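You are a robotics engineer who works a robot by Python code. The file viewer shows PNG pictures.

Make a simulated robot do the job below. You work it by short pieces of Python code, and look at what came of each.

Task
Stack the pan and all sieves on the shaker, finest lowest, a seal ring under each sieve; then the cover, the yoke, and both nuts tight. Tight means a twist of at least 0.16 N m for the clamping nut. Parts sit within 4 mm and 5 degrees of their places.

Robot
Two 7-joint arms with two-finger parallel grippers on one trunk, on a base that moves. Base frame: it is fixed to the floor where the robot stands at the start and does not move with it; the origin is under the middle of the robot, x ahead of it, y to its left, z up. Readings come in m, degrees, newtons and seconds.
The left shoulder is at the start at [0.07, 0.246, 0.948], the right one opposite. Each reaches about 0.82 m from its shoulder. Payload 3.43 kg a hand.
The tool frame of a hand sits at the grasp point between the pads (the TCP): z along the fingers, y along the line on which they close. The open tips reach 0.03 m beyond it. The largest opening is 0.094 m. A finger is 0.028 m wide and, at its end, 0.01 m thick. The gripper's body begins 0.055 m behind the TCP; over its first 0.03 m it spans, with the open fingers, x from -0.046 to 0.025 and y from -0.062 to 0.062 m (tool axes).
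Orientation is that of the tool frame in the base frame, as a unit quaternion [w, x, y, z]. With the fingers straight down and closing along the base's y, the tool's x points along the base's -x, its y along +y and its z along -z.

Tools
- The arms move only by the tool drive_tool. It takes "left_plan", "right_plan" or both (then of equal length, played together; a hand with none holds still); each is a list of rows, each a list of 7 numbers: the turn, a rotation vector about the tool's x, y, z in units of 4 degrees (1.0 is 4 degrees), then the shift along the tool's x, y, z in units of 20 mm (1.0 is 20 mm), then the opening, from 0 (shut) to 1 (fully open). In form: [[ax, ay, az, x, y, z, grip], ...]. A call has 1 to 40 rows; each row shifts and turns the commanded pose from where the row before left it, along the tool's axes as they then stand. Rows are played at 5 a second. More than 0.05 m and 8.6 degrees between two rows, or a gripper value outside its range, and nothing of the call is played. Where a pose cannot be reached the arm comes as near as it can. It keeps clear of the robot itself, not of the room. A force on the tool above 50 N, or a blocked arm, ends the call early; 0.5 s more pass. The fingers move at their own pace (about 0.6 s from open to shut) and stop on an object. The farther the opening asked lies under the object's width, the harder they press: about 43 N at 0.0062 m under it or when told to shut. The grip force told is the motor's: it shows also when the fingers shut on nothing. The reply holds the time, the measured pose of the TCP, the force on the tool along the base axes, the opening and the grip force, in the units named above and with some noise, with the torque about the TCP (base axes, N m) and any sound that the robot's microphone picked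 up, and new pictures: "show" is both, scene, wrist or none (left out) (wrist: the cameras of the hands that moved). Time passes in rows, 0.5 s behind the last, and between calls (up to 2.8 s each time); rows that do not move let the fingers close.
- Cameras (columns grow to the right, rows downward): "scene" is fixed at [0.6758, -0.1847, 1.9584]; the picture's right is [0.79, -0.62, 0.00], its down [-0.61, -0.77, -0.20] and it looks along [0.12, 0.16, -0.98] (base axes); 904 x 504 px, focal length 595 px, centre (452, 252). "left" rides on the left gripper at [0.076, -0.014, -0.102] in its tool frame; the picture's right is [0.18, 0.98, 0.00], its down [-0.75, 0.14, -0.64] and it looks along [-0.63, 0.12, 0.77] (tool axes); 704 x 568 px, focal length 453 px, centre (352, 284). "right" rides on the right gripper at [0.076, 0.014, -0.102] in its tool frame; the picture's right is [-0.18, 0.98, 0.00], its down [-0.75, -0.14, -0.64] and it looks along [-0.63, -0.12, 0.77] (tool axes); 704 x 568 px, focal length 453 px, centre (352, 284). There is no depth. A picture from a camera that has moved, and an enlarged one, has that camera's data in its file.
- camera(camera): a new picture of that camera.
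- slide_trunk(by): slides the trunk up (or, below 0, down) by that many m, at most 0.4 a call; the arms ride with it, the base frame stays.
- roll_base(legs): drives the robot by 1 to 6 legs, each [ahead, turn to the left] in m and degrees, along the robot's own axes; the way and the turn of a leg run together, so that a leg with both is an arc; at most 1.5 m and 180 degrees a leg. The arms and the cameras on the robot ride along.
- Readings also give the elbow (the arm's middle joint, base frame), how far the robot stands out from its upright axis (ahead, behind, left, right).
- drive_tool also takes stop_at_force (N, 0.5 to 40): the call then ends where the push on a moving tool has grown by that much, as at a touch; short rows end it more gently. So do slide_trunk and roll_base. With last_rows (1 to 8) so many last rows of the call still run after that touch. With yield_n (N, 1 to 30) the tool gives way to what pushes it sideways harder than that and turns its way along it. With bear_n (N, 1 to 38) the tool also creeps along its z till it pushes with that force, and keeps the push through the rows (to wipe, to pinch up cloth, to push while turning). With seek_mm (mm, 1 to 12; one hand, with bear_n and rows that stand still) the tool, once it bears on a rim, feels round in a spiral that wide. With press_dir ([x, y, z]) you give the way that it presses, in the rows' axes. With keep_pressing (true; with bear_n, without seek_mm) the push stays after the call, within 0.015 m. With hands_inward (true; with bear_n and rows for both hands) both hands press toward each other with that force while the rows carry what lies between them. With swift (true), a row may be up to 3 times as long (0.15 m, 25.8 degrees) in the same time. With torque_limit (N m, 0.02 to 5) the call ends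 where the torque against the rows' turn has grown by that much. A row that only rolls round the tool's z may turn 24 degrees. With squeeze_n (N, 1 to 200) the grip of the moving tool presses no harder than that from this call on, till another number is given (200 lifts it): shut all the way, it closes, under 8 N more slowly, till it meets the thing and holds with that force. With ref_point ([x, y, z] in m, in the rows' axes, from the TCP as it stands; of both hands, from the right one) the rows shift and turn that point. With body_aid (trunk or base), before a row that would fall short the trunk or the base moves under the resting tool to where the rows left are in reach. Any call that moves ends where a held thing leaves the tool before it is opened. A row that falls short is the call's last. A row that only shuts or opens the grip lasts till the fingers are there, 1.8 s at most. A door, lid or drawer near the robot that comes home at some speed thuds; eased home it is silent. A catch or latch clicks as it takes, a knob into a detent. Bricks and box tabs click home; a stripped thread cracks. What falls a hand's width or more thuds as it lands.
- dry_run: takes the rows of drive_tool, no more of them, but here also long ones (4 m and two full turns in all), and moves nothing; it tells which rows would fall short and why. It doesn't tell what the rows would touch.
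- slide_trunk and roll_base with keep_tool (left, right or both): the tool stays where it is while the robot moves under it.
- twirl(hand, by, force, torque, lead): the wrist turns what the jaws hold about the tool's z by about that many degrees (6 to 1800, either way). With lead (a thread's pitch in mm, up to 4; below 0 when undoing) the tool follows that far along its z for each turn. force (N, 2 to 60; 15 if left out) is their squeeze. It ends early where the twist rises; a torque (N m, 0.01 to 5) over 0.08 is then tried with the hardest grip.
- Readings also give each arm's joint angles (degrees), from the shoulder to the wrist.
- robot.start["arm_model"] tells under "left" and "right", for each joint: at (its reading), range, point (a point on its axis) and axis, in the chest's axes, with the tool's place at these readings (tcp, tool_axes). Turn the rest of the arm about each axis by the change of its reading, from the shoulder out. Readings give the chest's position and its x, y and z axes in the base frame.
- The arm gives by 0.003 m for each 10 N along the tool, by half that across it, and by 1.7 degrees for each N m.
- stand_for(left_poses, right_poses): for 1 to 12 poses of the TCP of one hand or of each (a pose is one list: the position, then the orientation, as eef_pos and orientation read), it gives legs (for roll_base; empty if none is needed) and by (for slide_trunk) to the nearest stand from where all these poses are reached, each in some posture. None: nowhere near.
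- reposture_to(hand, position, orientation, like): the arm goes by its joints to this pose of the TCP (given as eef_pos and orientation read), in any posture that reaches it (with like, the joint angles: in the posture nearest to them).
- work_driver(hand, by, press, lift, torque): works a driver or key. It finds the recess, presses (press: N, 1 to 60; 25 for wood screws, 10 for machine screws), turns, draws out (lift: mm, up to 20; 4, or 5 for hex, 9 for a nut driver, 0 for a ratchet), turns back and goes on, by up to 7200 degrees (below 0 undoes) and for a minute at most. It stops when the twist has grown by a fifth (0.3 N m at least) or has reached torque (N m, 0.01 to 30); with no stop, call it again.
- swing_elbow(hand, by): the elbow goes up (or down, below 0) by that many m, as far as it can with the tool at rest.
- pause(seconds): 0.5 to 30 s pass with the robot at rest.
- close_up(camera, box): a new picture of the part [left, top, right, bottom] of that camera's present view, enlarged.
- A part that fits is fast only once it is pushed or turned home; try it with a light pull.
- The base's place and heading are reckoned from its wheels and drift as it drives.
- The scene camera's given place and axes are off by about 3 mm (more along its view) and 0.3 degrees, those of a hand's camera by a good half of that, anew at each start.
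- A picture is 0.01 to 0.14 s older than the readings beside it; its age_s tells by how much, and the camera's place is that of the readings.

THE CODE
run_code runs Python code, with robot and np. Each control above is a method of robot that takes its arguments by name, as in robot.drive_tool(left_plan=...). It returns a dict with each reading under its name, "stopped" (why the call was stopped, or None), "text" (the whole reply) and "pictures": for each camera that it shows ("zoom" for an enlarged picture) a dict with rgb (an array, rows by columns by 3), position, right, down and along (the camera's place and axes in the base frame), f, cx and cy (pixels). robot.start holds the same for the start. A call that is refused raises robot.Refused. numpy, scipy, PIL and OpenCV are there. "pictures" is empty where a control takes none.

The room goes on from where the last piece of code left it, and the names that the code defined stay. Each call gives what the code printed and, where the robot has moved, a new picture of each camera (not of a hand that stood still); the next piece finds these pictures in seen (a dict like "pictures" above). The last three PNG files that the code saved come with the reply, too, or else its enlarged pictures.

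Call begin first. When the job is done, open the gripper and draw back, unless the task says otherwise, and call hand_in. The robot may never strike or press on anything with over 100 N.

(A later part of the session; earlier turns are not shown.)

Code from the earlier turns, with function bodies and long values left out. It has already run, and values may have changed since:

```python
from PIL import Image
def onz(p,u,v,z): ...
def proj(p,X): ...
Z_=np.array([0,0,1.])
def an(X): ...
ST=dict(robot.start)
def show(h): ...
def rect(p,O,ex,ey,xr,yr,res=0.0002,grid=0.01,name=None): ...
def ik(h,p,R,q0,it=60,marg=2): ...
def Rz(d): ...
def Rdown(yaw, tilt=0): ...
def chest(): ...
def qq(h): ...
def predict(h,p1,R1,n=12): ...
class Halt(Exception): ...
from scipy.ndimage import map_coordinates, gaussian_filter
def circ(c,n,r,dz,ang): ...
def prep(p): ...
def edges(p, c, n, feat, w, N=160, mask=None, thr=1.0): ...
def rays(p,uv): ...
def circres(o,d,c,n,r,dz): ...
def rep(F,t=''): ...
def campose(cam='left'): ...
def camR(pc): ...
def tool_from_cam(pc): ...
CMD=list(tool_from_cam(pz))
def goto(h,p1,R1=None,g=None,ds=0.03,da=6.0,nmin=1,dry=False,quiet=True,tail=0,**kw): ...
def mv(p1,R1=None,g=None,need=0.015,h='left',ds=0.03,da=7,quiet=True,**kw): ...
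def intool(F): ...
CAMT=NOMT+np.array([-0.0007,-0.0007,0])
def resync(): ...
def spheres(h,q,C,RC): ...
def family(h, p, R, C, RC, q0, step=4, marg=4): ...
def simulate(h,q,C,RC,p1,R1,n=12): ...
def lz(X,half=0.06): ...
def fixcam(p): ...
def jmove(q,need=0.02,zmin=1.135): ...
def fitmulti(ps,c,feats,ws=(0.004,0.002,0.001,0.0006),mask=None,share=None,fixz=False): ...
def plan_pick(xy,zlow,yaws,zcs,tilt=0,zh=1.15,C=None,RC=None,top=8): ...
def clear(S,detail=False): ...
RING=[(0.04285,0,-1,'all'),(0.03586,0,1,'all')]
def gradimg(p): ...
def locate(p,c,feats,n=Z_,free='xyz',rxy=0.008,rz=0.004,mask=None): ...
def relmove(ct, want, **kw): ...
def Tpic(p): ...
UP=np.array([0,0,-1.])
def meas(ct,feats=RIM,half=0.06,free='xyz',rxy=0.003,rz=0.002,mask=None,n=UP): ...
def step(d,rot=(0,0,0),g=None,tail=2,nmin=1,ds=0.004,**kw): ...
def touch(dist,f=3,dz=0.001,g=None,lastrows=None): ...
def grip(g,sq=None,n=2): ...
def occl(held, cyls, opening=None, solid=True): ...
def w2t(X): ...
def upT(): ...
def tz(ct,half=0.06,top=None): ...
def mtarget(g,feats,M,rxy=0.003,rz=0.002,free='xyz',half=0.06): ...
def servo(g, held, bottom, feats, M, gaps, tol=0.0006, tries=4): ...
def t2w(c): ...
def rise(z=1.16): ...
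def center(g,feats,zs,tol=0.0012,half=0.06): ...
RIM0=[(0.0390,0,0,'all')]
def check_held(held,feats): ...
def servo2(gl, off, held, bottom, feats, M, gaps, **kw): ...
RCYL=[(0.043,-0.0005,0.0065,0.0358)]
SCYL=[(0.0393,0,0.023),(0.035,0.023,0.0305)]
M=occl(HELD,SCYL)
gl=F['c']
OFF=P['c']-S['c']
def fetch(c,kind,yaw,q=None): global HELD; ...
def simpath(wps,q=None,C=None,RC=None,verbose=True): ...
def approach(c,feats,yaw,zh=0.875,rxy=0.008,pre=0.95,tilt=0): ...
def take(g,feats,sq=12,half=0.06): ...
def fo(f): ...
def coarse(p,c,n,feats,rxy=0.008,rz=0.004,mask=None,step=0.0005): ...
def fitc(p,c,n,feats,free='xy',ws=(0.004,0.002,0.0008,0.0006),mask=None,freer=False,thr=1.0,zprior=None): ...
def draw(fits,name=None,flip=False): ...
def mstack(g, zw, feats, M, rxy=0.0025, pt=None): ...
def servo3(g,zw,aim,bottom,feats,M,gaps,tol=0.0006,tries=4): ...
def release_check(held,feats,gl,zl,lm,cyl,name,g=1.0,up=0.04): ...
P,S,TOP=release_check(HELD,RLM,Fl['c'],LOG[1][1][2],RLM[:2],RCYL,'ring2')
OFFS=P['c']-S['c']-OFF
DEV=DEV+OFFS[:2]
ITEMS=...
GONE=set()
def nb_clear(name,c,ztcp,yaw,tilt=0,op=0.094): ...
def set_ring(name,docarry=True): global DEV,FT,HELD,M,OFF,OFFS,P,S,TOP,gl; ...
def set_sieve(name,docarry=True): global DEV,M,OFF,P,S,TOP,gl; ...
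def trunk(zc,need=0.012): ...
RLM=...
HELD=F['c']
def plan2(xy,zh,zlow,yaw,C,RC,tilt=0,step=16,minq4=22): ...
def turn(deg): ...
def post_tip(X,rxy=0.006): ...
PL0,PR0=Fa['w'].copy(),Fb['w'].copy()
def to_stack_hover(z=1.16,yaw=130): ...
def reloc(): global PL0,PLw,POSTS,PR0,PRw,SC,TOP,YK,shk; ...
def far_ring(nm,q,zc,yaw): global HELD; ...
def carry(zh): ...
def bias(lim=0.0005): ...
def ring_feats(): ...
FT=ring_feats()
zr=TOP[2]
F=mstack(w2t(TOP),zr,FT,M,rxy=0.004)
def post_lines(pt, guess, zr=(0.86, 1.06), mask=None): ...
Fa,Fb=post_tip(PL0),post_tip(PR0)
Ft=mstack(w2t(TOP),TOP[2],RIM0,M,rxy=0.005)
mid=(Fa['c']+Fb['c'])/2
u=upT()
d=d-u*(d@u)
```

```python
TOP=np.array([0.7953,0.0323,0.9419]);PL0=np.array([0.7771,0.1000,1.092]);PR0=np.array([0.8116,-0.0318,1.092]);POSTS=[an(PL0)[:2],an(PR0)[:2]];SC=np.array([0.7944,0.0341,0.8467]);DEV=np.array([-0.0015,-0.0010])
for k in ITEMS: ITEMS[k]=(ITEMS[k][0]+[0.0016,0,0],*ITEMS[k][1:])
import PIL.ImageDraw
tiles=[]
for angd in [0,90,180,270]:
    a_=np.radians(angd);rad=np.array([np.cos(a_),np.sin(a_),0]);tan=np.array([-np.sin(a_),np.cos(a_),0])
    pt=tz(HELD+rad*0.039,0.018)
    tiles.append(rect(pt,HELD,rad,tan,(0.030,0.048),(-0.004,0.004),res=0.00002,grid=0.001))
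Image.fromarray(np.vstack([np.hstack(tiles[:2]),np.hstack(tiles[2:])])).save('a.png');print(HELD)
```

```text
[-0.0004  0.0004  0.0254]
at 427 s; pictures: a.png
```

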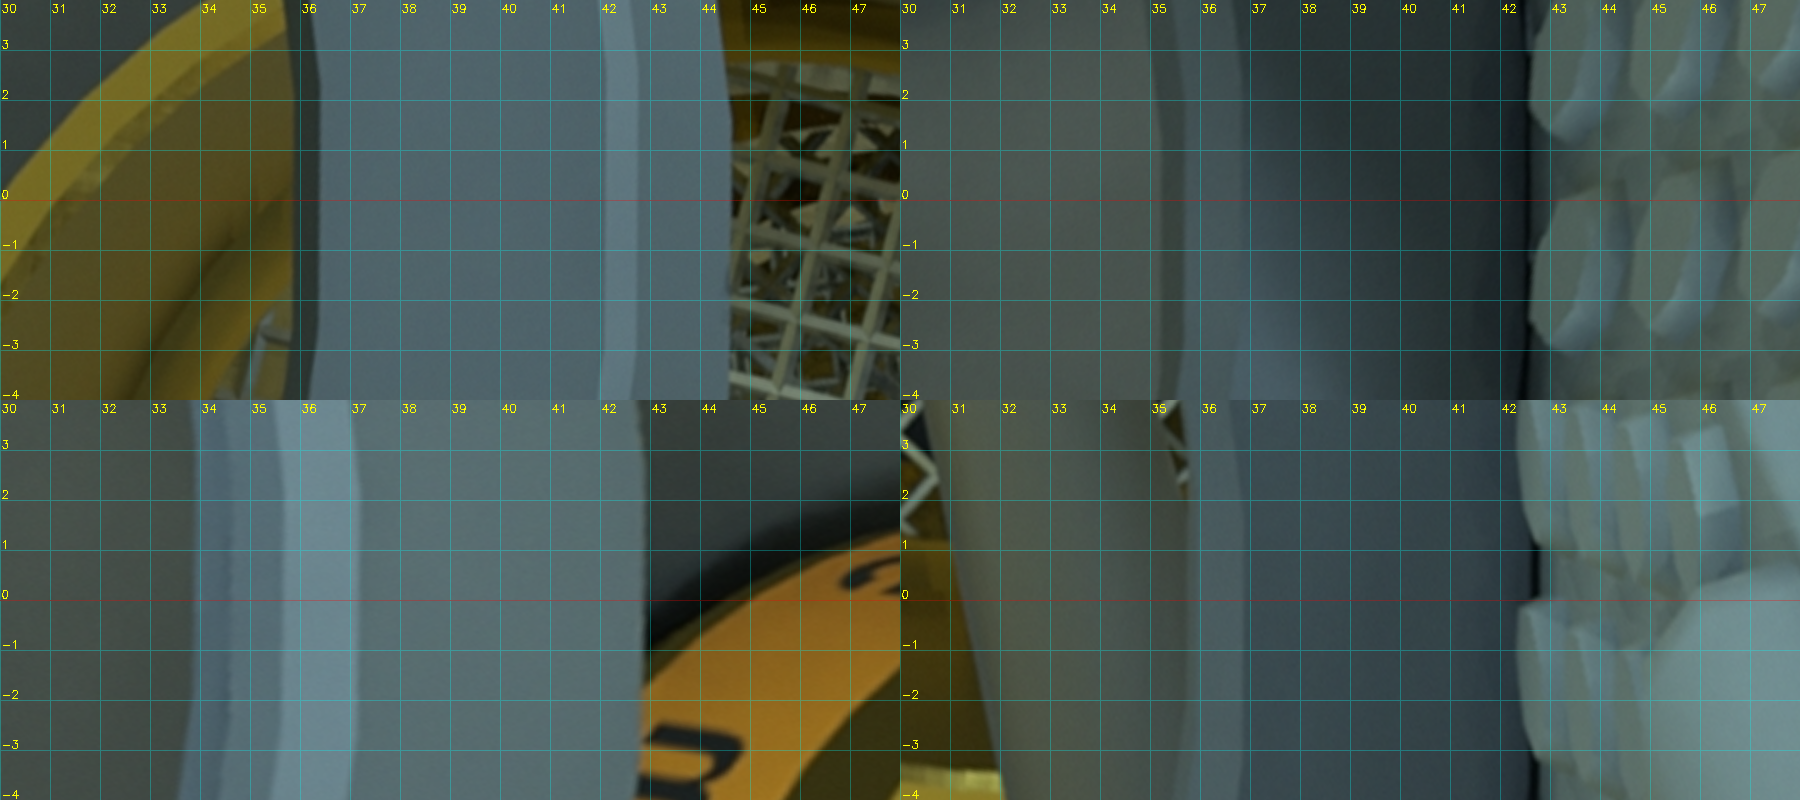

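```python
RLM=[(0.04225,0.0005,0,'near'),(0.04285,-0.0073,0,'near'),(0.03586,0,0,'all'),(0.04285,0,0,'far')]
def ring_feats():
    o=-OFF[:2];return [(0.039,0,0,'all'),(0.04225,-0.0239,0,'near',o),(0.04285,-0.0317,0,'near',o)]
def servo3(g,zw,aim,bottom,feats,M,gaps,tol=0.0006,tries=4):
    g=np.array(g,float)
    for gi,gap in enumerate(gaps):
        for k in range(tries if gi==len(gaps)-1 else 1):
            d=g-np.array([aim[0],aim[1],bottom+gap])
            if k>0:
                if np.linalg.norm(d[:2])<tol: break
                d[2]=0;d*=0.85
            step(d,ds=0.006)
            F=mstack(g-d,zw,feats,M,rxy=0.0021);g=F['c'];print('gap %.1f'%((g[2]-bottom)*1e3),'off',((g-aim)[:2]*1e3).round(2),F['inl'],F['tot'],'%.3f'%F['med'],ST['left_contact_force'])
            if F['inl']<30 or F['inl']<0.72*F['tot']: draw(F,'a.png');raise Halt('poor fit')
    draw(F,'a.png');return g
def set_ring(name,docarry=True):
    global P,S,TOP,OFF,DEV,gl,M,OFFS,FT,HELD
    if docarry: carry(TOP[2]+0.032+0.025)
    H=check_held(HELD,RLM)
    if np.linalg.norm(H['c']-HELD)>0.0012: raise Halt('ring moved in the fingers')
    HELD=H['c'];M=occl(HELD,RCYL);zr=TOP[2];FT=ring_feats()
    F=mstack(w2t(TOP),zr,FT,M,rxy=0.004);print(F['c']*1e3,w2t(TOP)*1e3,F['inl'],F['tot']);draw(F,'b.png')
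    gl=servo3(F['c'],zr,HELD-bias(),HELD[2]+0.006,FT,M,[0.012,0.0045])
    z0=ST['left_eef_pos'][2];r=touch(0.013,3);dz=z0-r['left_eef_pos'][2];print(bool(r['stopped']),r['left_contact_force'],dz)
    H=check_held(HELD,RLM);F=mstack(gl,zr,FT[1:],M,rxy=0.0015);gl=F['c'];rel=H['c']-gl;print('ring rel. rim',rel*1e3,F['inl'],F['tot']);draw([F],'a.png')
    if not r['stopped'] or rel[2]<-0.0036 or np.abs(np.degrees(H['n'][:2])).max()>2: raise Halt('not seated?')
    P,S,TOP=release_check(H['c'],RLM,gl,zr,FT[1:],RCYL,name);OFFS=P['c']-S['c'];DEV=DEV+OFFS[:2];print('DEV',DEV*1e3)
mv([TOP[0],TOP[1],1.05],Rdown(130),need=0.005,ds=0.02);mv([TOP[0],TOP[1],TOP[2]+0.07],Rdown(130),need=0.005,ds=0.012,tail=2)
H=check_held(HELD,RLM);HELD=H['c'];M=occl(HELD,RCYL)
Fr=mstack(w2t(TOP),TOP[2],RIM0,M,rxy=0.004);Fl=mstack(Fr['c']-OFF,TOP[2]-0.0244,RLM[:2],M,rxy=0.0012,pt=Fr['p']);print(Fr['c']*1e3,Fr['inl'],Fr['tot'],Fl['c']*1e3,Fl['inl'],Fl['tot'],'OFF',OFF*1e3,(Fr['c']-Fl['c'])*1e3);draw([Fr,Fl],'c.png')
```

```text
held now [-0.01  0.    0.09] tilt [0.11 0.43] 224 240
[-0.5167  0.6767 69.0574] 116 116 [ 0.0055  0.7554 92.7631] 76 78 OFF [ -0.5768  -0.2019 -24.8579] [ -0.5222  -0.0787 -23.7057]
at 431 s; pictures: scene, left, c.png
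```

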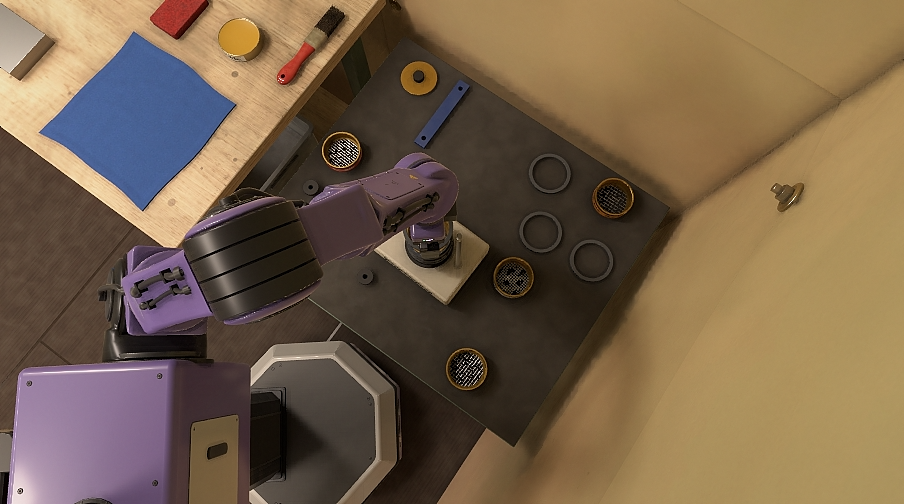

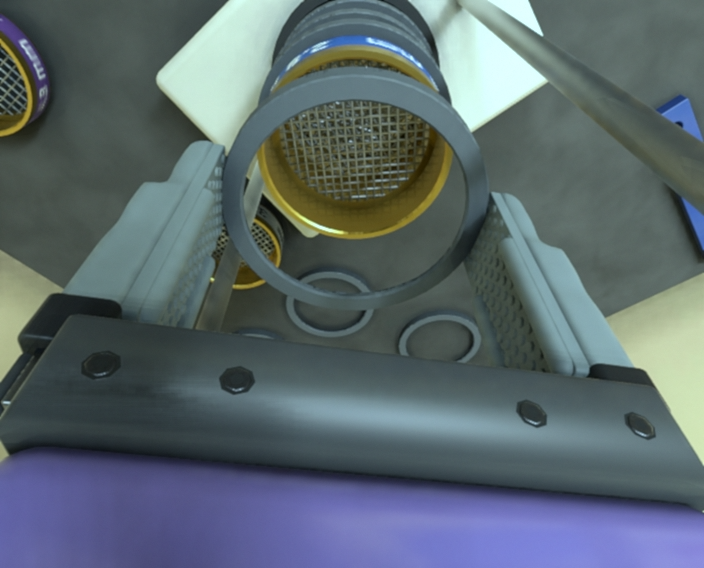

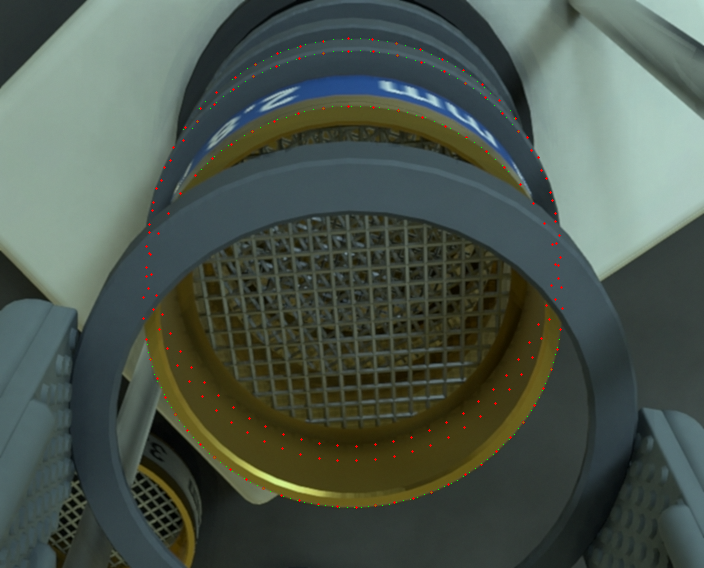

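```python
OFF=np.array([-0.00052,-0.0001,-0.0244])
set_ring('ring4',docarry=False)
```

```text
held now [0.   0.   0.03] tilt [0.1  0.41] 226 242
[-0.5097  0.6879 69.0516] [-0.7088  0.5323 68.299 ] 190 193
gap 12.0 off [-1.18  0.78] 144 144 0.043 [0.2, -0.6, 0.1]
gap 4.4 off [ 1.22 -0.23] 80 84 0.033 [0.0, -0.4, 0.3]
gap 4.6 off [-0.08  0.81] 80 82 0.027 [0.3, -0.6, -0.4]
gap 5.1 off [ 0.26 -0.28] 83 84 0.024 [0.7, 0.0, 0.0]
True [-0.1, -0.2, 0.6] 0.009400000000000075
held now [ 0.   -0.   -0.07] tilt [0.42 0.54] 209 220
ring rel. rim [-0.1836  0.9249 -1.5988] 83 84
open 0.0939 gf 0.1 F [-0.5, -0.6, 0.1] None
ring4 top [0.7964 0.0338 0.9433] tilt [0.1  0.21] 252 263 landmark 74 76 diff [-0.15  0.92 -1.43]
DEV [-1.6542 -0.0752]
at 441 s; pictures: scene, left, b.png, a.png
```

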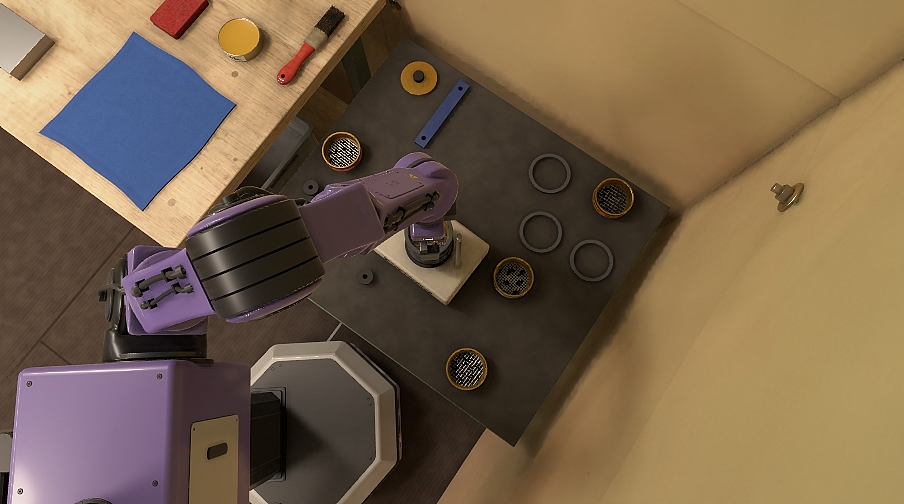

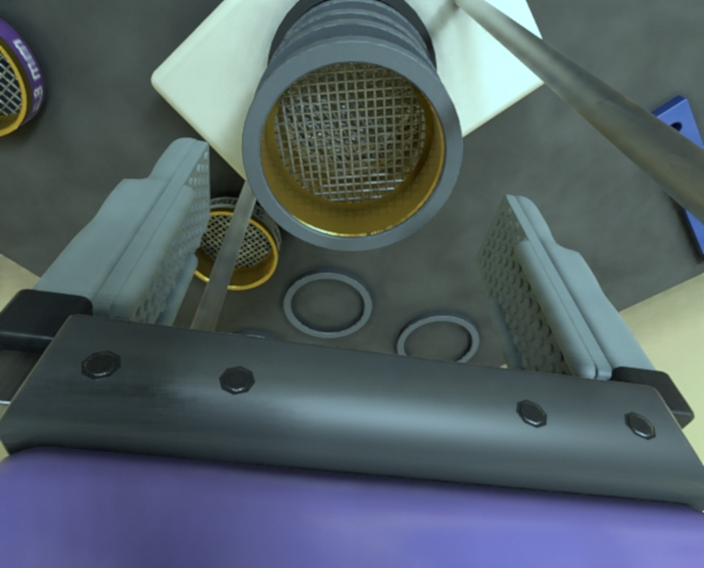

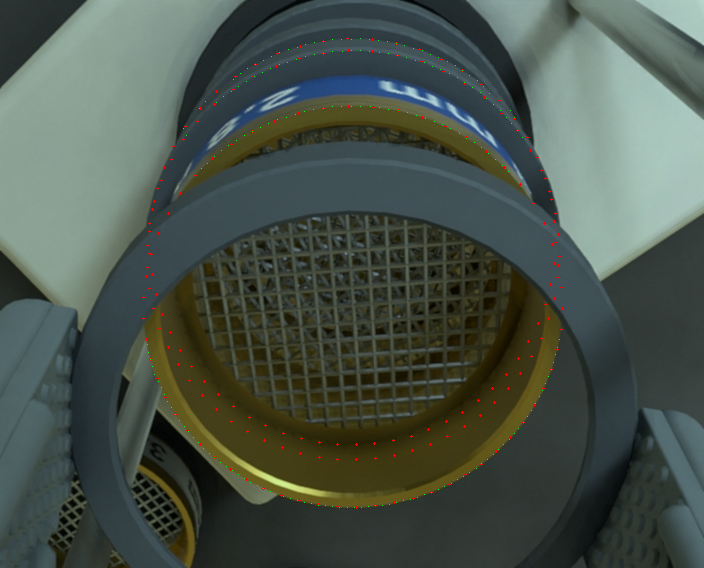

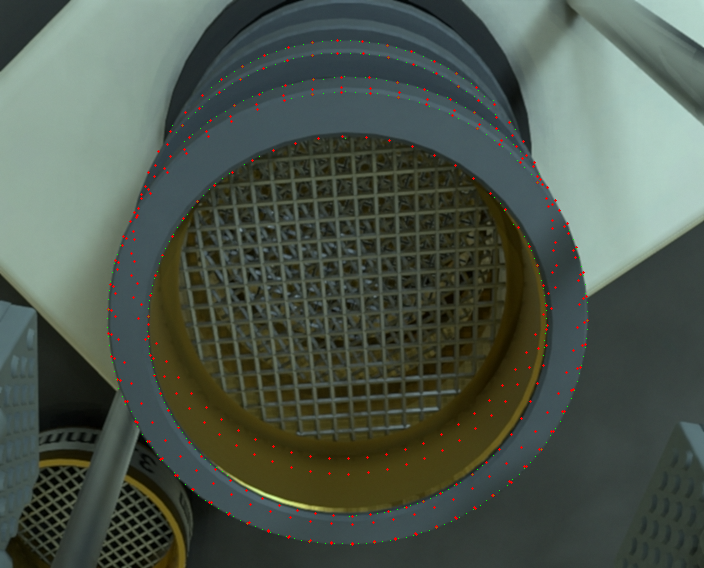

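```python
_clear0=clear
def clear(S,detail=False):
    d=_clear0(S,True);rr=np.hypot(S[:,0]-SC[0],S[:,1]-SC[1])
    if np.hypot(S[-4,0]+S[-5,0]-2*SC[0],S[-4,1]+S[-5,1]-2*SC[1])/2>0.02:   # hand not over the stack
        d['stack']=(np.hypot(np.maximum(rr-0.045,0),np.maximum(S[:,2]-TOP[2],0))-S[:,3]).min()
    return d if detail else min(d.values())
rise();C,RC=chest()
for yaw in [130,230]:
    o=plan2(ITEMS['white'][0],1.16,0.826,yaw,C,RC)
    for x in o[:5]: print(yaw,'%.3f'%x[0],x[1].round(0),x[2].round(0))
```

```text
130 0.022 [148.  -4. -14.  88.  32. -73.   6.] [103.   1. -10.  74.  28. -36.  -9.]
130 0.022 [146. -11. -21.  88.  43. -75.   0.] [102.  -5. -17.  74.  43. -38. -16.]
130 0.022 [143. -17. -28.  88.  54. -79.  -5.] [100. -10. -24.  74.  57. -42. -22.]
130 0.017 [150.   3.  -8.  88.  22. -72.  13.] [104.   6.  -4.  74.  14. -35.  -1.]
130 0.011 [150.  10.  -1.  88.  11. -72.  20.] [104.  11.   2.  74.   0. -35.   8.]
230 0.032 [143. -17. -28.  88.  54. -78.  95.] [100. -10. -24.  74.  57. -42.  78.]
230 0.027 [146. -11. -21.  88.  43. -75. 100.] [102.  -5. -17.  74.  43. -38.  84.]
230 0.022 [148.  -4. -14.  88.  32. -73. 106.] [103.   1. -10.  74.  28. -36.  91.]
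230 0.017 [150.   3.  -8.  88.  22. -72. 113.] [104.   6.  -4.  74.  14. -35.  99.]
230 0.011 [150.  10.  -1.  88.  11. -72. 120.] [104.  11.   2.  74.   0. -35. 108.]
at 443 s; pictures: scene, left
```

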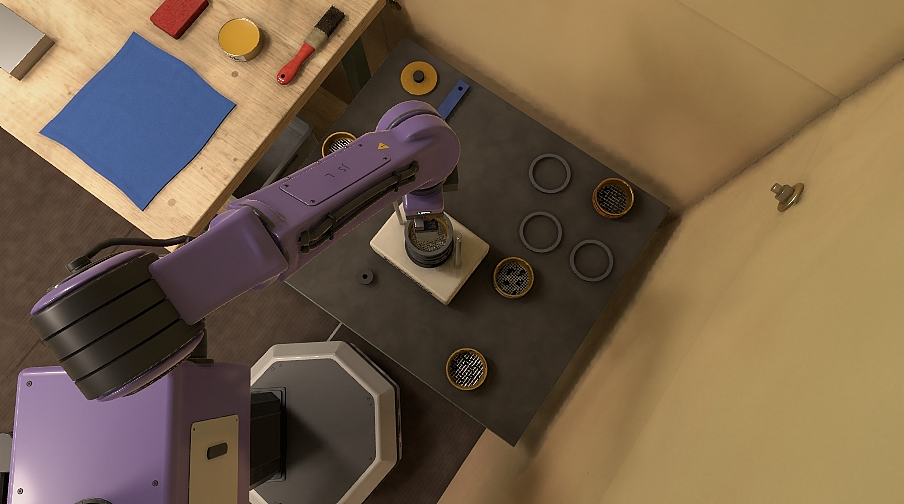

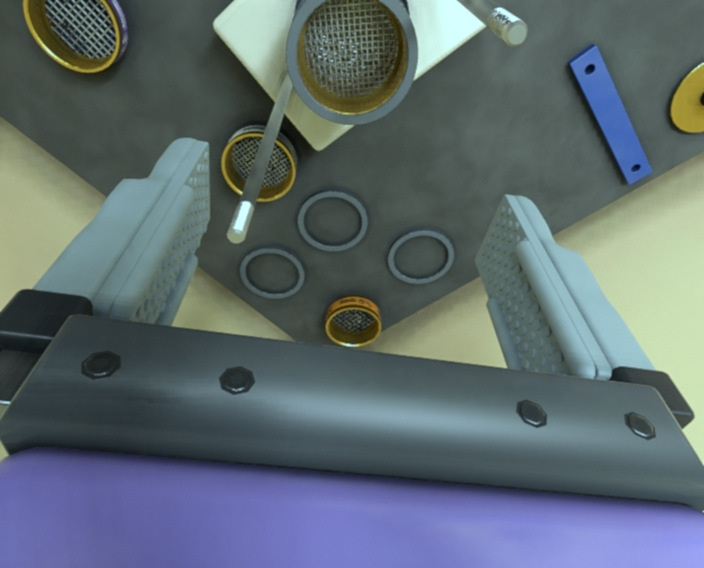

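```python
c=ITEMS['white'][0];print(nb_clear('white',c,0.826,232))
q,ok=ik('left',RC.T@(np.array([c[0],c[1],1.16])-C),RC.T@Rdown(232),[143,-17,-28,88,54,-78,97]);print(q,ok)
fetch(c,'sieve',232,q=q);GONE.add('white');show('left')
```

```text
('shaker', 0.024)
[143.1726 -17.0723 -27.6652  88.3843  54.2602 -78.4679  97.499 ] True
q [153.4, -16.2, -30.2, 104.4, 48.9, -72.3, 36.5] stopped None minclear post1 0.08
q [143.3, -16.9, -27.6, 88.1, 54.1, -79.0, 97.9] stopped None minclear post1 0.084
True [ 98.  -8. -23.  71.  54. -41.  81.] post1 0.03
found [ 0.8872 -0.1103  0.811 ] [-2.4678  0.9505 80.4978] 160 160 0.027
[-0.98  0.52 39.96] 160 160 [-0.2, 0.4, -0.5]
[ 0.32  0.85 15.82] 158 158 [0.1, -0.2, 0.1]
open 0.0777 gf 12.5 F [0.5, 0.0, -0.2] None
weight [0.11, 0.1, -0.76] 0.0777
held [ 0.43  0.4  15.52] tilt [ 0.16 -0.17] 140 141
left p [ 0.8866 -0.1099  0.8504] an [ 0.8157 -0.3643  0.8504] z [ 0.003 -0.005 -1.   ] y [-0.932  0.361 -0.005] F [-0.1, 0.2, 0.0] M [-0.02, 0.04, 0.0] open 0.0777 12.4 
   q [106.5, -4.0, -16.0, 77.7, 41.3, -38.5, 85.6] elbow an [ 0.635 -0.264  1.304] chest [0.2582, -0.059, 1.2524]
at 459 s; pictures: scene, left, a.png, b.png
```

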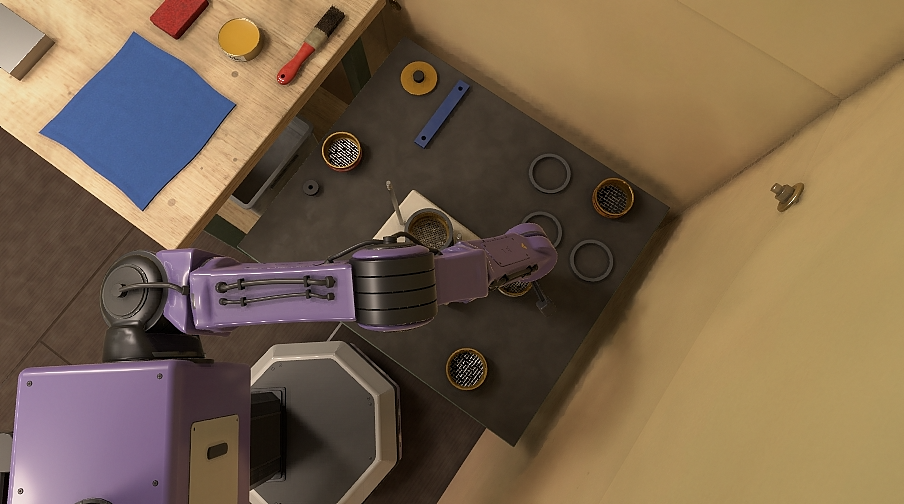

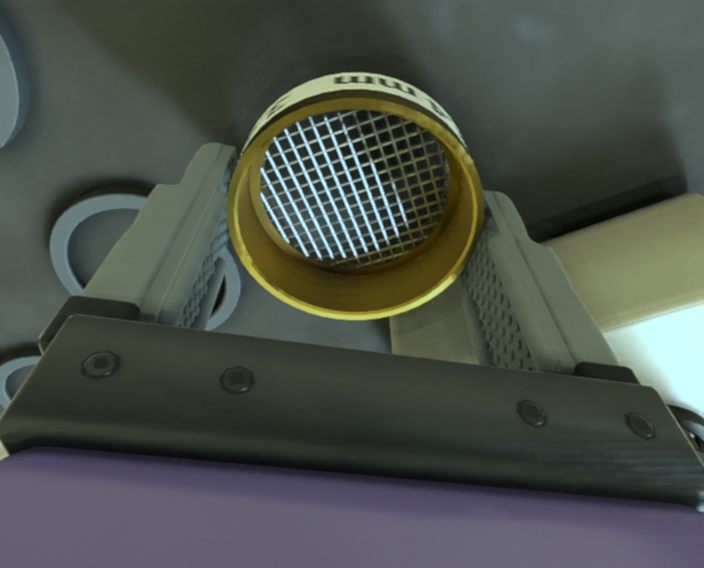

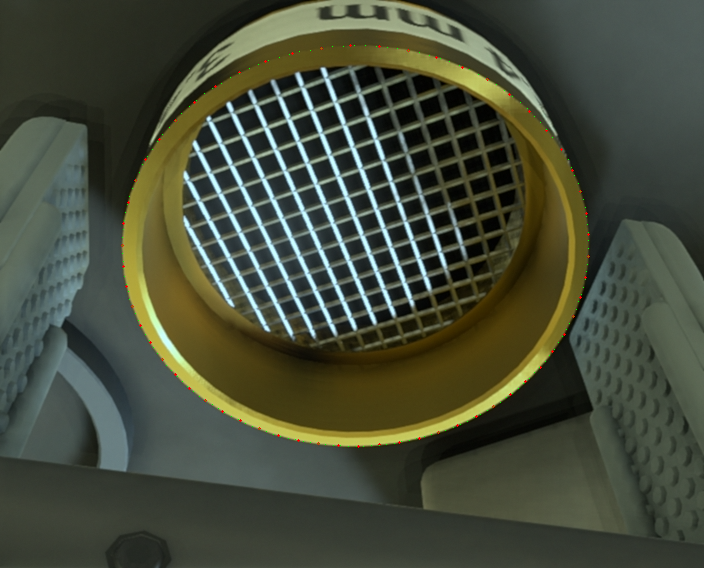

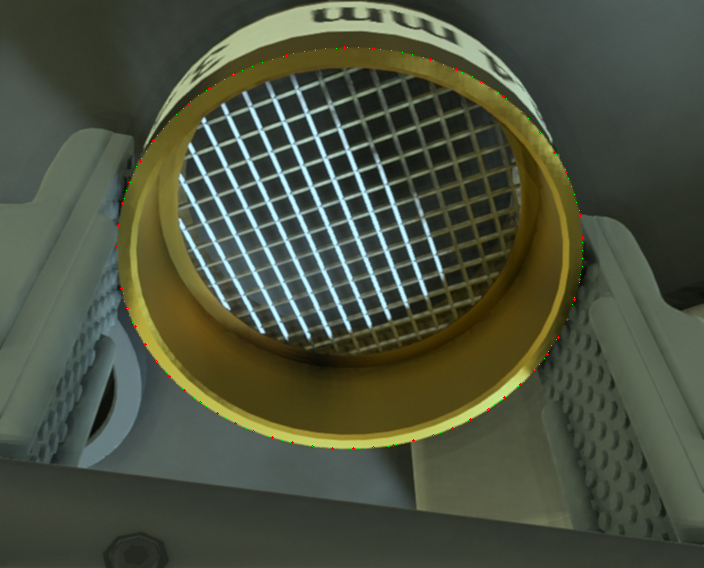

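```python
def set_sieve(name,docarry=True):
    global P,S,TOP,OFF,DEV,gl,M,HELD
    if docarry: carry(TOP[2]+HELD[2]+0.0305+0.022)
    H=meas(HELD,RIM0,free='xyzt',rxy=0.0012,rz=0.001,mask=occl(np.zeros(3),[]));zr=TOP[2];print('held now',(H['c']-HELD)*1e3,np.degrees(H['n'][:2]),H['inl'],H['tot'])
    if np.linalg.norm(H['c']-HELD)>0.002 or np.abs(np.degrees(H['n'][:2])).max()>1.2: raise Halt('sieve moved in the fingers')
    HELD=H['c'];M=occl(HELD,SCYL);F=mstack(w2t(TOP),zr,RLM,M,rxy=0.004);print(F['c']*1e3,w2t(TOP)*1e3,F['inl'],F['tot']);draw(F,'b.png')
    a=np.array([-OFFS[0]/2,-OFFS[1]/2,0])+bias(0.0003)
    gl=servo3(F['c'],zr,HELD-a,HELD[2]+0.0305,RLM,M,[0.010,0.003])
    z0=ST['left_eef_pos'][2];r=touch(0.015,4);dz=z0-r['left_eef_pos'][2];print(bool(r['stopped']),r['left_contact_force'],dz)
    H=check_held(HELD,RIM0);F=mstack(gl,zr,RLM[:2],M,rxy=0.0015);gl=F['c'];rel=H['c']-gl;print('sieve rel. ring',rel*1e3,F['inl']);draw(F,'a.png')
    if not r['stopped'] or rel[2]<-0.027 or np.abs(np.degrees(H['n'][:2])).max()>1.5: raise Halt('not seated?')
    P,S,TOP=release_check(H['c'],RIM0,gl,zr,RLM[:2],SCYL[:1],name,g=0.95);OFF=P['c']-S['c'];DEV=DEV+OFF[:2];print('DEV',DEV*1e3)
print(clear(spheres('left',qq('left'),*chest()),True))
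set_sieve('white')
```

```text
{'post0': np.float64(0.16230876640421144), 'post1': np.float64(0.030155206370777596), 'wallR': np.float64(0.10410093655458111), 'wallB': np.float64(0.26572417981099683), 'frame': np.float64(0.45140090719838294), 'bench': np.float64(0.33080981665882986), 'table': np.float64(0.08386203240868385), 'stack': np.float64(0.06935737516113316)}
q [155.6, -12.5, -26.5, 105.2, 43.2, -69.9, 38.2] stopped None minclear post1 0.082
q [164.0, -15.4, -32.6, 121.4, 43.9, -65.2, -25.5] stopped None minclear post1 0.079
left p [0.7942 0.0315 1.1602] an [ 0.7687 -0.2021  1.1602] z [ 0.002 -0.001 -1.   ] y [0.543 0.84  0.001] F [0.9, -0.5, -0.7] M [0.02, -0.04, 0.03] open 0.0777 12.1 
   q [164.3, -15.8, -32.4, 121.6, 43.9, -65.4, -25.2] elbow an [ 0.481 -0.152  1.516] chest [0.2581, -0.059, 1.2522]
held now [-0.1269  0.0037  0.1239] [ 0.1871 -0.147 ] 140 144
[-1.2357  0.1896 67.9375] [-0.988  -0.3207 68.0083] 95 95
gap 9.7 off [0.57 0.24] 95 97 0.042 [-0.1, -0.2, -0.8]
gap 3.3 off [0.92 0.16] 94 95 0.029 [-0.9, -0.8, -1.0]
gap 3.9 off [-0.12 -0.25] 95 95 0.033 [0.5, 0.5, -0.5]
True [0.2, 0.2, -0.1] 0.008900000000000019
held now [ 0.03  0.01 -0.03] tilt [ 0.15 -0.13] 141 143
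sieve rel. ring [  0.4463  -0.6902 -24.7181] 84
open 0.0895 gf 0.1 F [-0.5, -0.6, 0.2] None
white top [0.795  0.0335 0.9668] tilt [-0.11  0.12] 153 156 landmark 81 82 diff [  0.27  -0.54 -24.1 ]
DEV [-1.3843 -0.614 ]
at 480 s; pictures: scene, left, b.png, a.png
```

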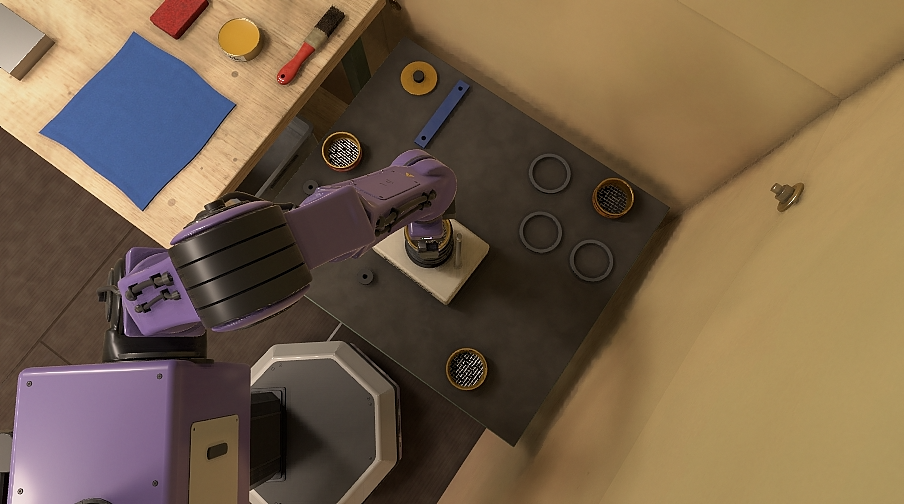

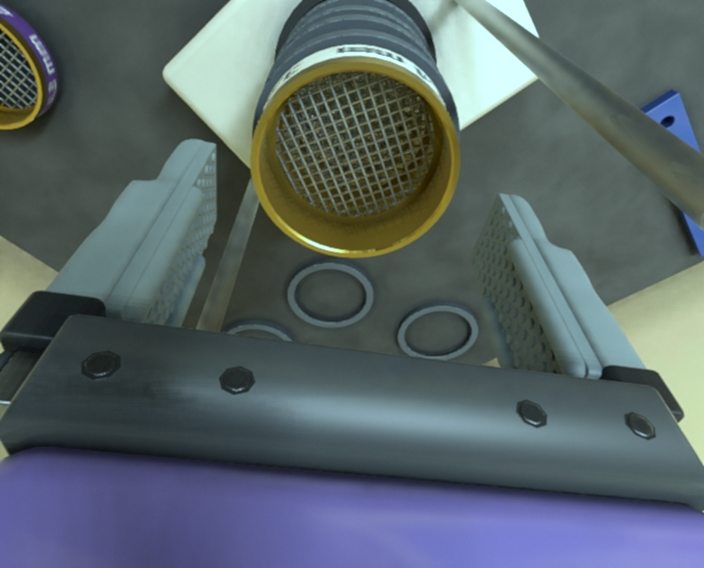

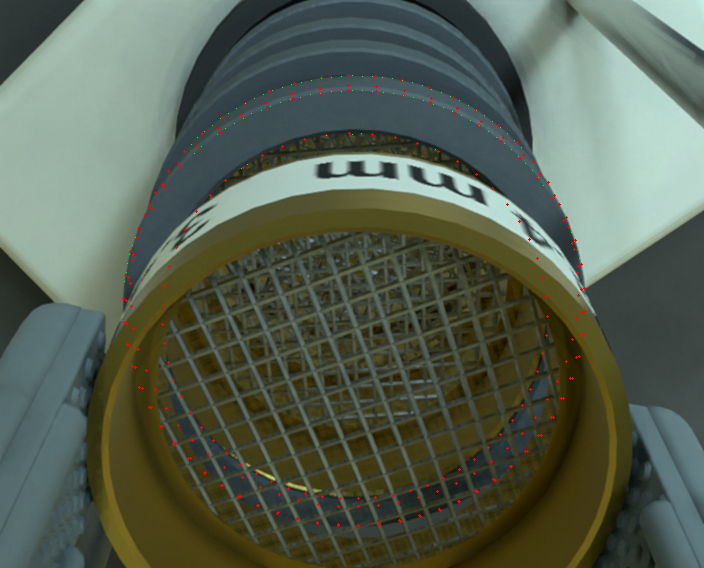

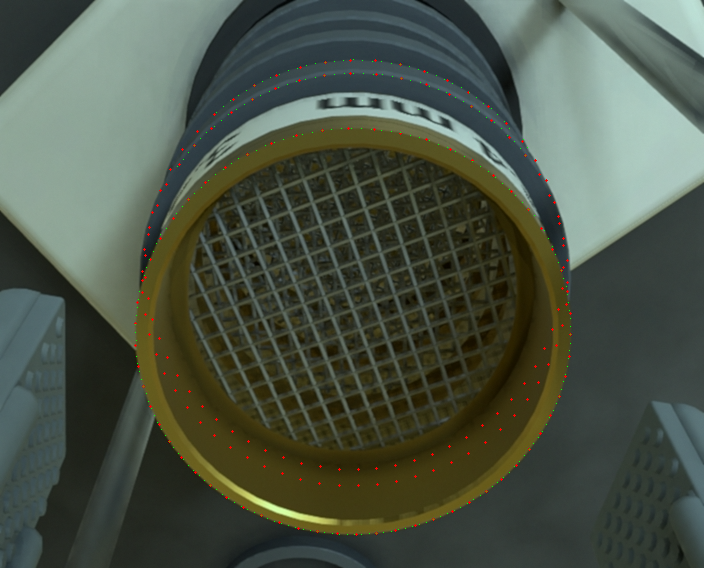

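```python
rise();B0=np.array([*ST['robot x, y, heading'][:2],0]);print(an(B0))
for th in [-51.5,-62,-72]:
    RC=Rz(17+th);print('=== th',th,an(B0+RC@[.07,.246,0]))
    for nm,zl,yaw,zcs in [('r5',0.81,135,[1.22,1.18]),('r4',0.81,160,[1.18,1.15]),('r6',0.81,125,[1.18,1.15])]:
        for zc in zcs:
            o=plan2(ITEMS[nm][0],1.16-(1.25-zc),zl,yaw,B0+Z_*zc,RC)
            print(nm,zc,len(o),*(['%.3f'%o[0][0],o[0][1].round(0),o[0][2].round(0)] if o else []))
```

```text
[ 0.2302 -0.1326  0.    ]
=== th -51.5 [ 0.4663 -0.0342  0.    ]
r5 1.22 25 0.017 [127.  37.  35.  59. -19. -99.  41.] [ 86.  30.  39.  41. -30. -64.  23.]
r5 1.18 25 0.018 [131.  32.  24.  59. -11. -94.  36.] [ 96.  30.  27.  50. -22. -62.  22.]
r4 1.18 0
r4 1.15 0
r6 1.18 0
r6 1.15 0
=== th -62 [ 0.4803 -0.0789  0.    ]
r5 1.22 26 0.042 [ 141.   58.   30.   73.  -31. -103.   50.] [ 93.  51.  37.  60. -41. -57.  27.]
r5 1.18 26 0.042 [ 114.   -9.  -74.   73.   96. -104.  -11.] [ 84.  -4. -65.  66. 106. -77. -23.]
r4 1.18 0
r4 1.15 0
r6 1.18 0
r6 1.15 24 0.030 [ 102.    2.  -86.   36.  120. -119.   10.] [ 76.   7. -88.  25. 123. -92.   2.]
=== th -72 [ 0.4858 -0.1232  0.    ]
r5 1.22 26 0.042 [ 114.   -1.  -81.   82.   97. -103.  -19.] [ 80.   7. -63.  70. 112. -73. -32.]
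r5 1.18 26 0.042 [ 114.   -1.  -81.   82.   97. -103.  -19.] [ 85.   5. -65.  75. 111. -77. -32.]
r4 1.18 26 0.027 [150.  55. -14.  48.  -5. -98.  41.] [ 92.  59.  14.  35.  -1. -67.  22.]
r4 1.15 26 0.028 [148.  50. -23.  48.   5. -95.  35.] [104.  58.  -0.  42.   4. -67.  21.]
r6 1.18 25 0.035 [135.  25. -24.  56.  27. -88.   8.] [ 98.  30. -12.  45.  27. -61.  -5.]
r6 1.15 25 0.035 [135.  25. -24.  56.  27. -88.   8.] [104.  30. -14.  50.  26. -61.  -4.]
at 482 s; pictures: scene, left
```

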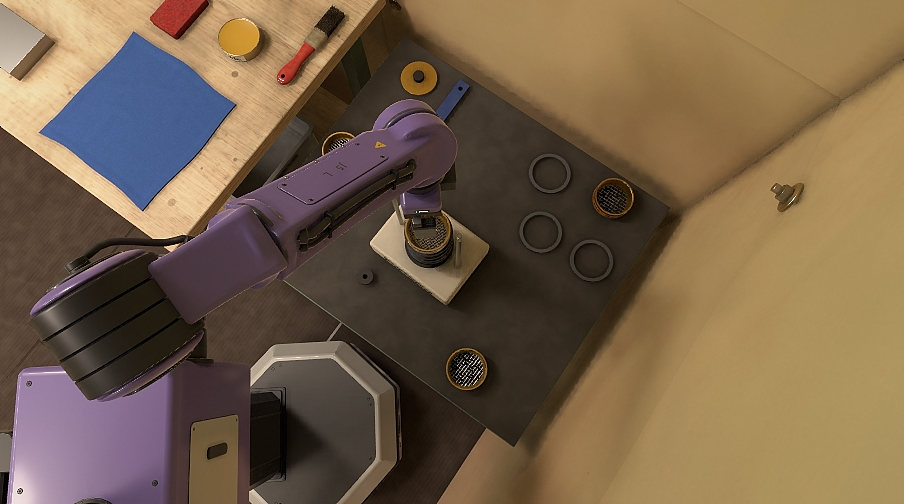

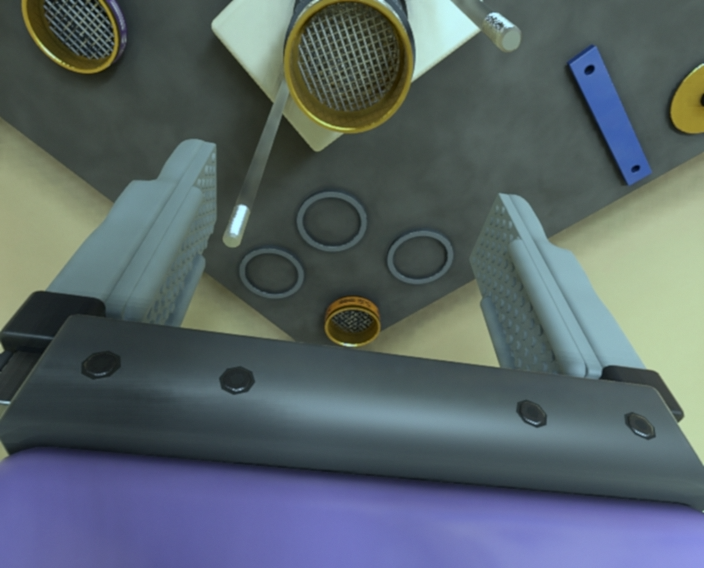

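```python
QH=qq('left').copy()
def heading(): return ST['robot x, y, heading'][2]-17
def stand(th):
    if abs(th-heading())<1.5: return
    if np.abs(qq('left')-QH).max()>8: jmove(QH,zmin=1.145)
    turn(th-heading())
def far_ring(nm,zc,yaw,minc=0.035):
    global HELD
    c=ITEMS[nm][0];C,RC=chest();o=plan2(c,1.16-(1.25-zc),0.81,yaw,np.array([C[0],C[1],zc]),RC,step=10)
    good=[x for x in o if x[0]>=min(minc,o[0][0]-0.001)];x=min(good,key=lambda x:np.abs(x[1]-qq('left')).max());print('plan %.3f'%x[0],x[1].round(0),x[2].round(0),nb_clear(nm,c,0.811,yaw))
    jmove(x[1]);trunk(zc)
    ok,qe,D=predict('left',np.array([c[0],c[1],0.81]),Rdown(yaw));print(ok,qe.round(0),D)
    if not ok or min(D.values())<0.018: raise Halt('not clear')
    g=approach(c,RING,yaw);g=center(g,RING,[0.037,0.026]);grip(0,11,n=4)
    mv(CMD[0]+[0,0,0.025],ds=0.008,tail=3,need=0.01)
    pt=tz(g,0.062);M_=occl(np.zeros(3),[]);F=fitc(pt,[g[0],0.0004,g[2]],UP,RLM,free='xyz',ws=(0.0009,0.0006,0.0005),mask=M_)
    F=fitc(pt,F['c'],UP,RLM,free='xyzt',ws=(0.0006,0.0005),mask=M_);draw(F,'b.png');HELD=F['c'];print('held',HELD*1e3,np.degrees(F['n'][:2]),F['inl'],F['tot'],ST['left_opening'])
    if F['inl']<150 or abs(ST['left_opening']-0.0848)>0.0018: raise Halt('ring not held as expected')
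    GONE.add(nm);show('left');print(clear(spheres('left',qq('left'),*chest())))
def lift_home():
    p=CMD[0].copy()
    if p[2]<0.9: mv([p[0],p[1],0.92],need=0.01,ds=0.02)
    zc=ST['chest position'][2]
    if zc<1.24: mv([p[0],p[1],1.162-(1.25-zc)],need=0.01,ds=0.025);trunk(1.25)
    mv([CMD[0][0],CMD[0][1],1.162],need=0.01,ds=0.025)
stand(-72);far_ring('r5',1.22,135)
```

```text
turn clear 0.081 0.085
None [0.2575, -0.0583, -54.7]
plan 0.042 [126.   2. -68.  82.  77. -91. -18.] [ 90.  13. -49.  70.  89. -60. -34.] ('r4', 0.027)
q [128.8, 2.9, -64.9, 82.2, 72.0, -88.4, -17.4] stopped None minclear post1 0.111
True [ 92.  15. -45.  69.  83. -57. -33.] {'post0': 0.172, 'post1': 0.058, 'wallR': 0.133, 'wallB': 0.159, 'frame': 0.395, 'bench': 0.354, 'table': 0.042, 'stack': 0.076}
found [ 0.9942 -0.0697  0.7857] [-0.1002  4.424  89.9692] 317 320 0.063
[-0.16  1.12 35.66] 288 319 [-0.5, 0.2, 0.1]
[-0.37 -0.59 26.37] 280 320 [-0.1, 0.1, 0.0]
open 0.0852 gf 11.3 F [-0.1, 0.9, 0.4] None
held [-0.414   0.4334 25.826 ] [0.7552 0.0404] 262 270 0.0852
left p [ 0.994  -0.0694  0.836 ] an [ 0.9303 -0.357   0.836 ] z [-0.007  0.004 -1.   ] y [0.466 0.885 0.   ] F [0.0, 0.2, 0.7] M [-0.01, 0.01, -0.03] open 0.0852 12.2 
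   q [96.6, 15.0, -46.6, 72.2, 81.0, -59.2, -32.9] elbow an [ 0.665 -0.35   1.229] chest [0.259, -0.058, 1.2181]
0.06366144496662698
at 498 s; pictures: scene, right, left, a.png, b.png
```

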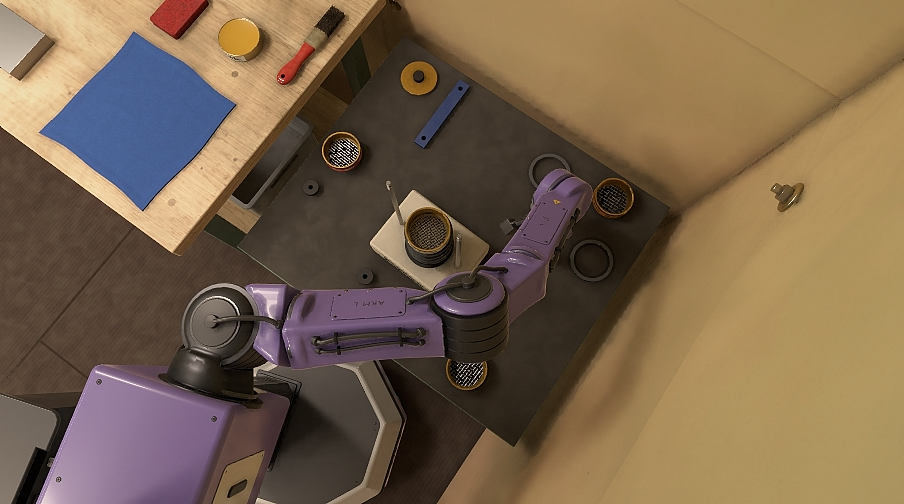

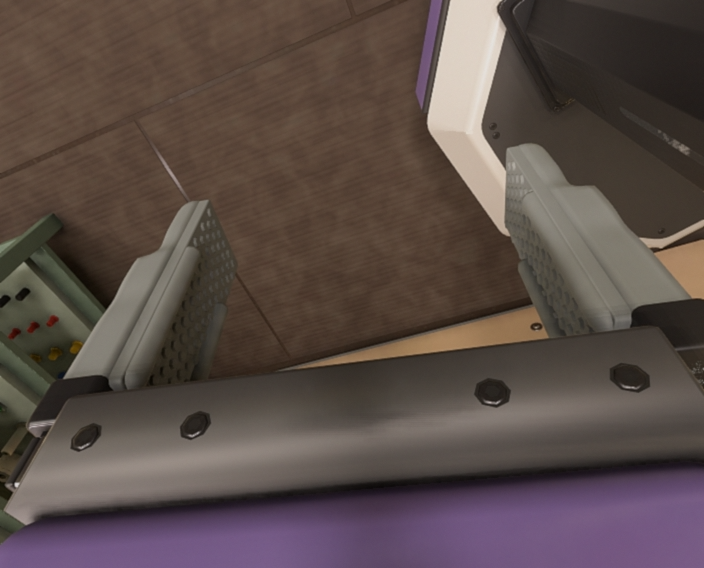

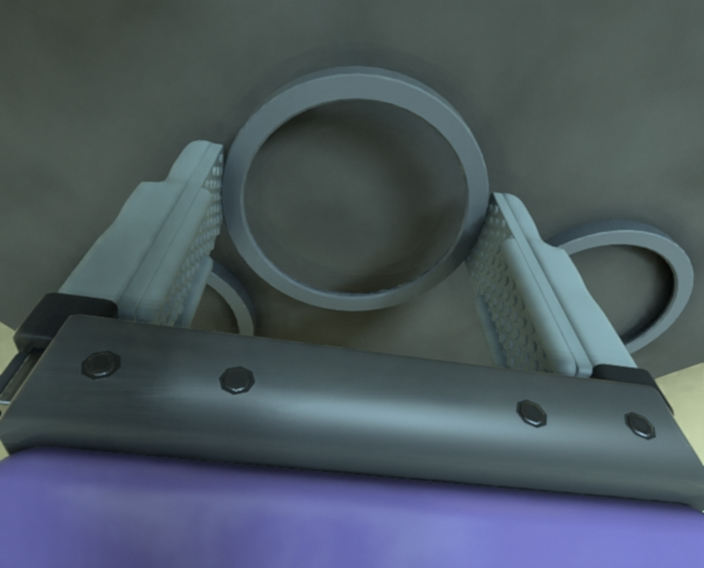

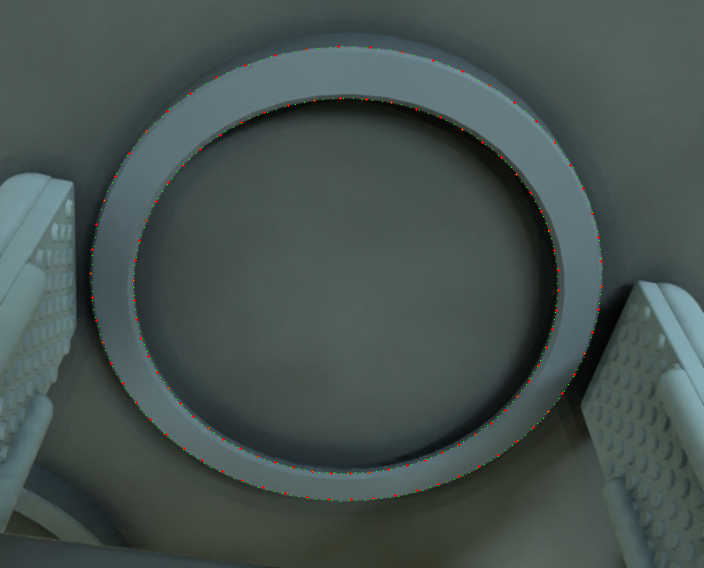

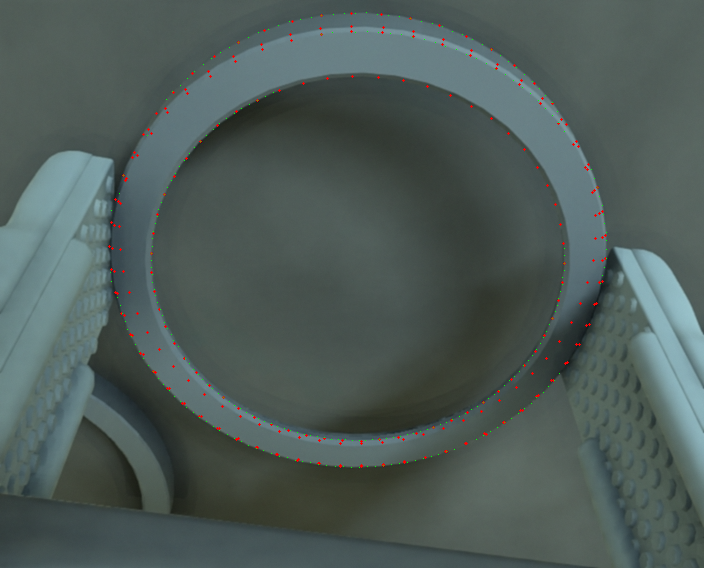

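```python
Rr=seen['right'];print('rack foot',an(onz(Rr,57,217,0)),an(onz(Rr,110,320,0)),'right tcp',an(ST['right_eef_pos']))
lift_home();stand(-52)
set_ring('ring5')
```

```text
rack foot [-0.7468 -0.096   0.    ] [-0.8218 -0.3499  0.    ] right tcp [-0.0734  0.0182  0.6692]
q [163.5, -15.7, -33.2, 121.5, 44.5, -65.1, -26.3] stopped None minclear post1 0.11
turn clear 0.076 0.085
None [0.2602, -0.0583, -34.7]
q [164.1, -15.7, -33.2, 121.4, 44.4, -66.0, -25.8] stopped None minclear post0 0.087
left p [0.7945 0.0354 1.159 ] an [ 0.7701 -0.1984  1.159 ] z [ 0.001  0.004 -1.   ] y [0.541 0.841 0.004] F [0.5, -0.1, -0.3] M [0.0, -0.01, -0.02] open 0.0852 11.6 
   q [163.9, -16.1, -33.3, 121.7, 44.3, -65.4, -25.5] elbow an [ 0.483 -0.156  1.515] chest [0.2595, -0.0591, 1.2485]
held now [-0.02 -0.02  0.1 ] tilt [0.74 0.01] 228 247
[-0.3426 -0.8341 54.6692] [-0.6608 -1.3285 54.9   ] 173 173
gap 11.9 off [-0.99  0.85] 142 142 0.032 [-0.5, 0.3, 0.4]
gap 8.5 off [0.83 1.1 ] 116 135 0.084 [0.5, -0.2, -0.4]
gap 5.9 off [ 0.21 -0.08] 83 85 0.037 [-0.7, -0.7, -0.9]
True [-0.6, -0.5, -0.8] 0.0043000000000001926
held now [-0.03 -0.01  0.03] tilt [0.76 0.01] 227 241
ring rel. rim [ 0.356   0.9442 -7.7848] 81 82
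Traceback (most recent call last):
  File "code89", line 4, in <module>
    set_ring('ring5')
    ~~~~~~~~^^^^^^^^^
  File "code82", line 27, in set_ring
    if not r['stopped'] or rel[2]<-0.0036 or np.abs(np.degrees(H['n'][:2])).max()>2: raise Halt('not seated?')
                                                                                     ^^^^^^^^^^^^^^^^^^^^^^^^^
Halt: not seated?
at 518 s; pictures: scene, right, left, b.png, a.png
```

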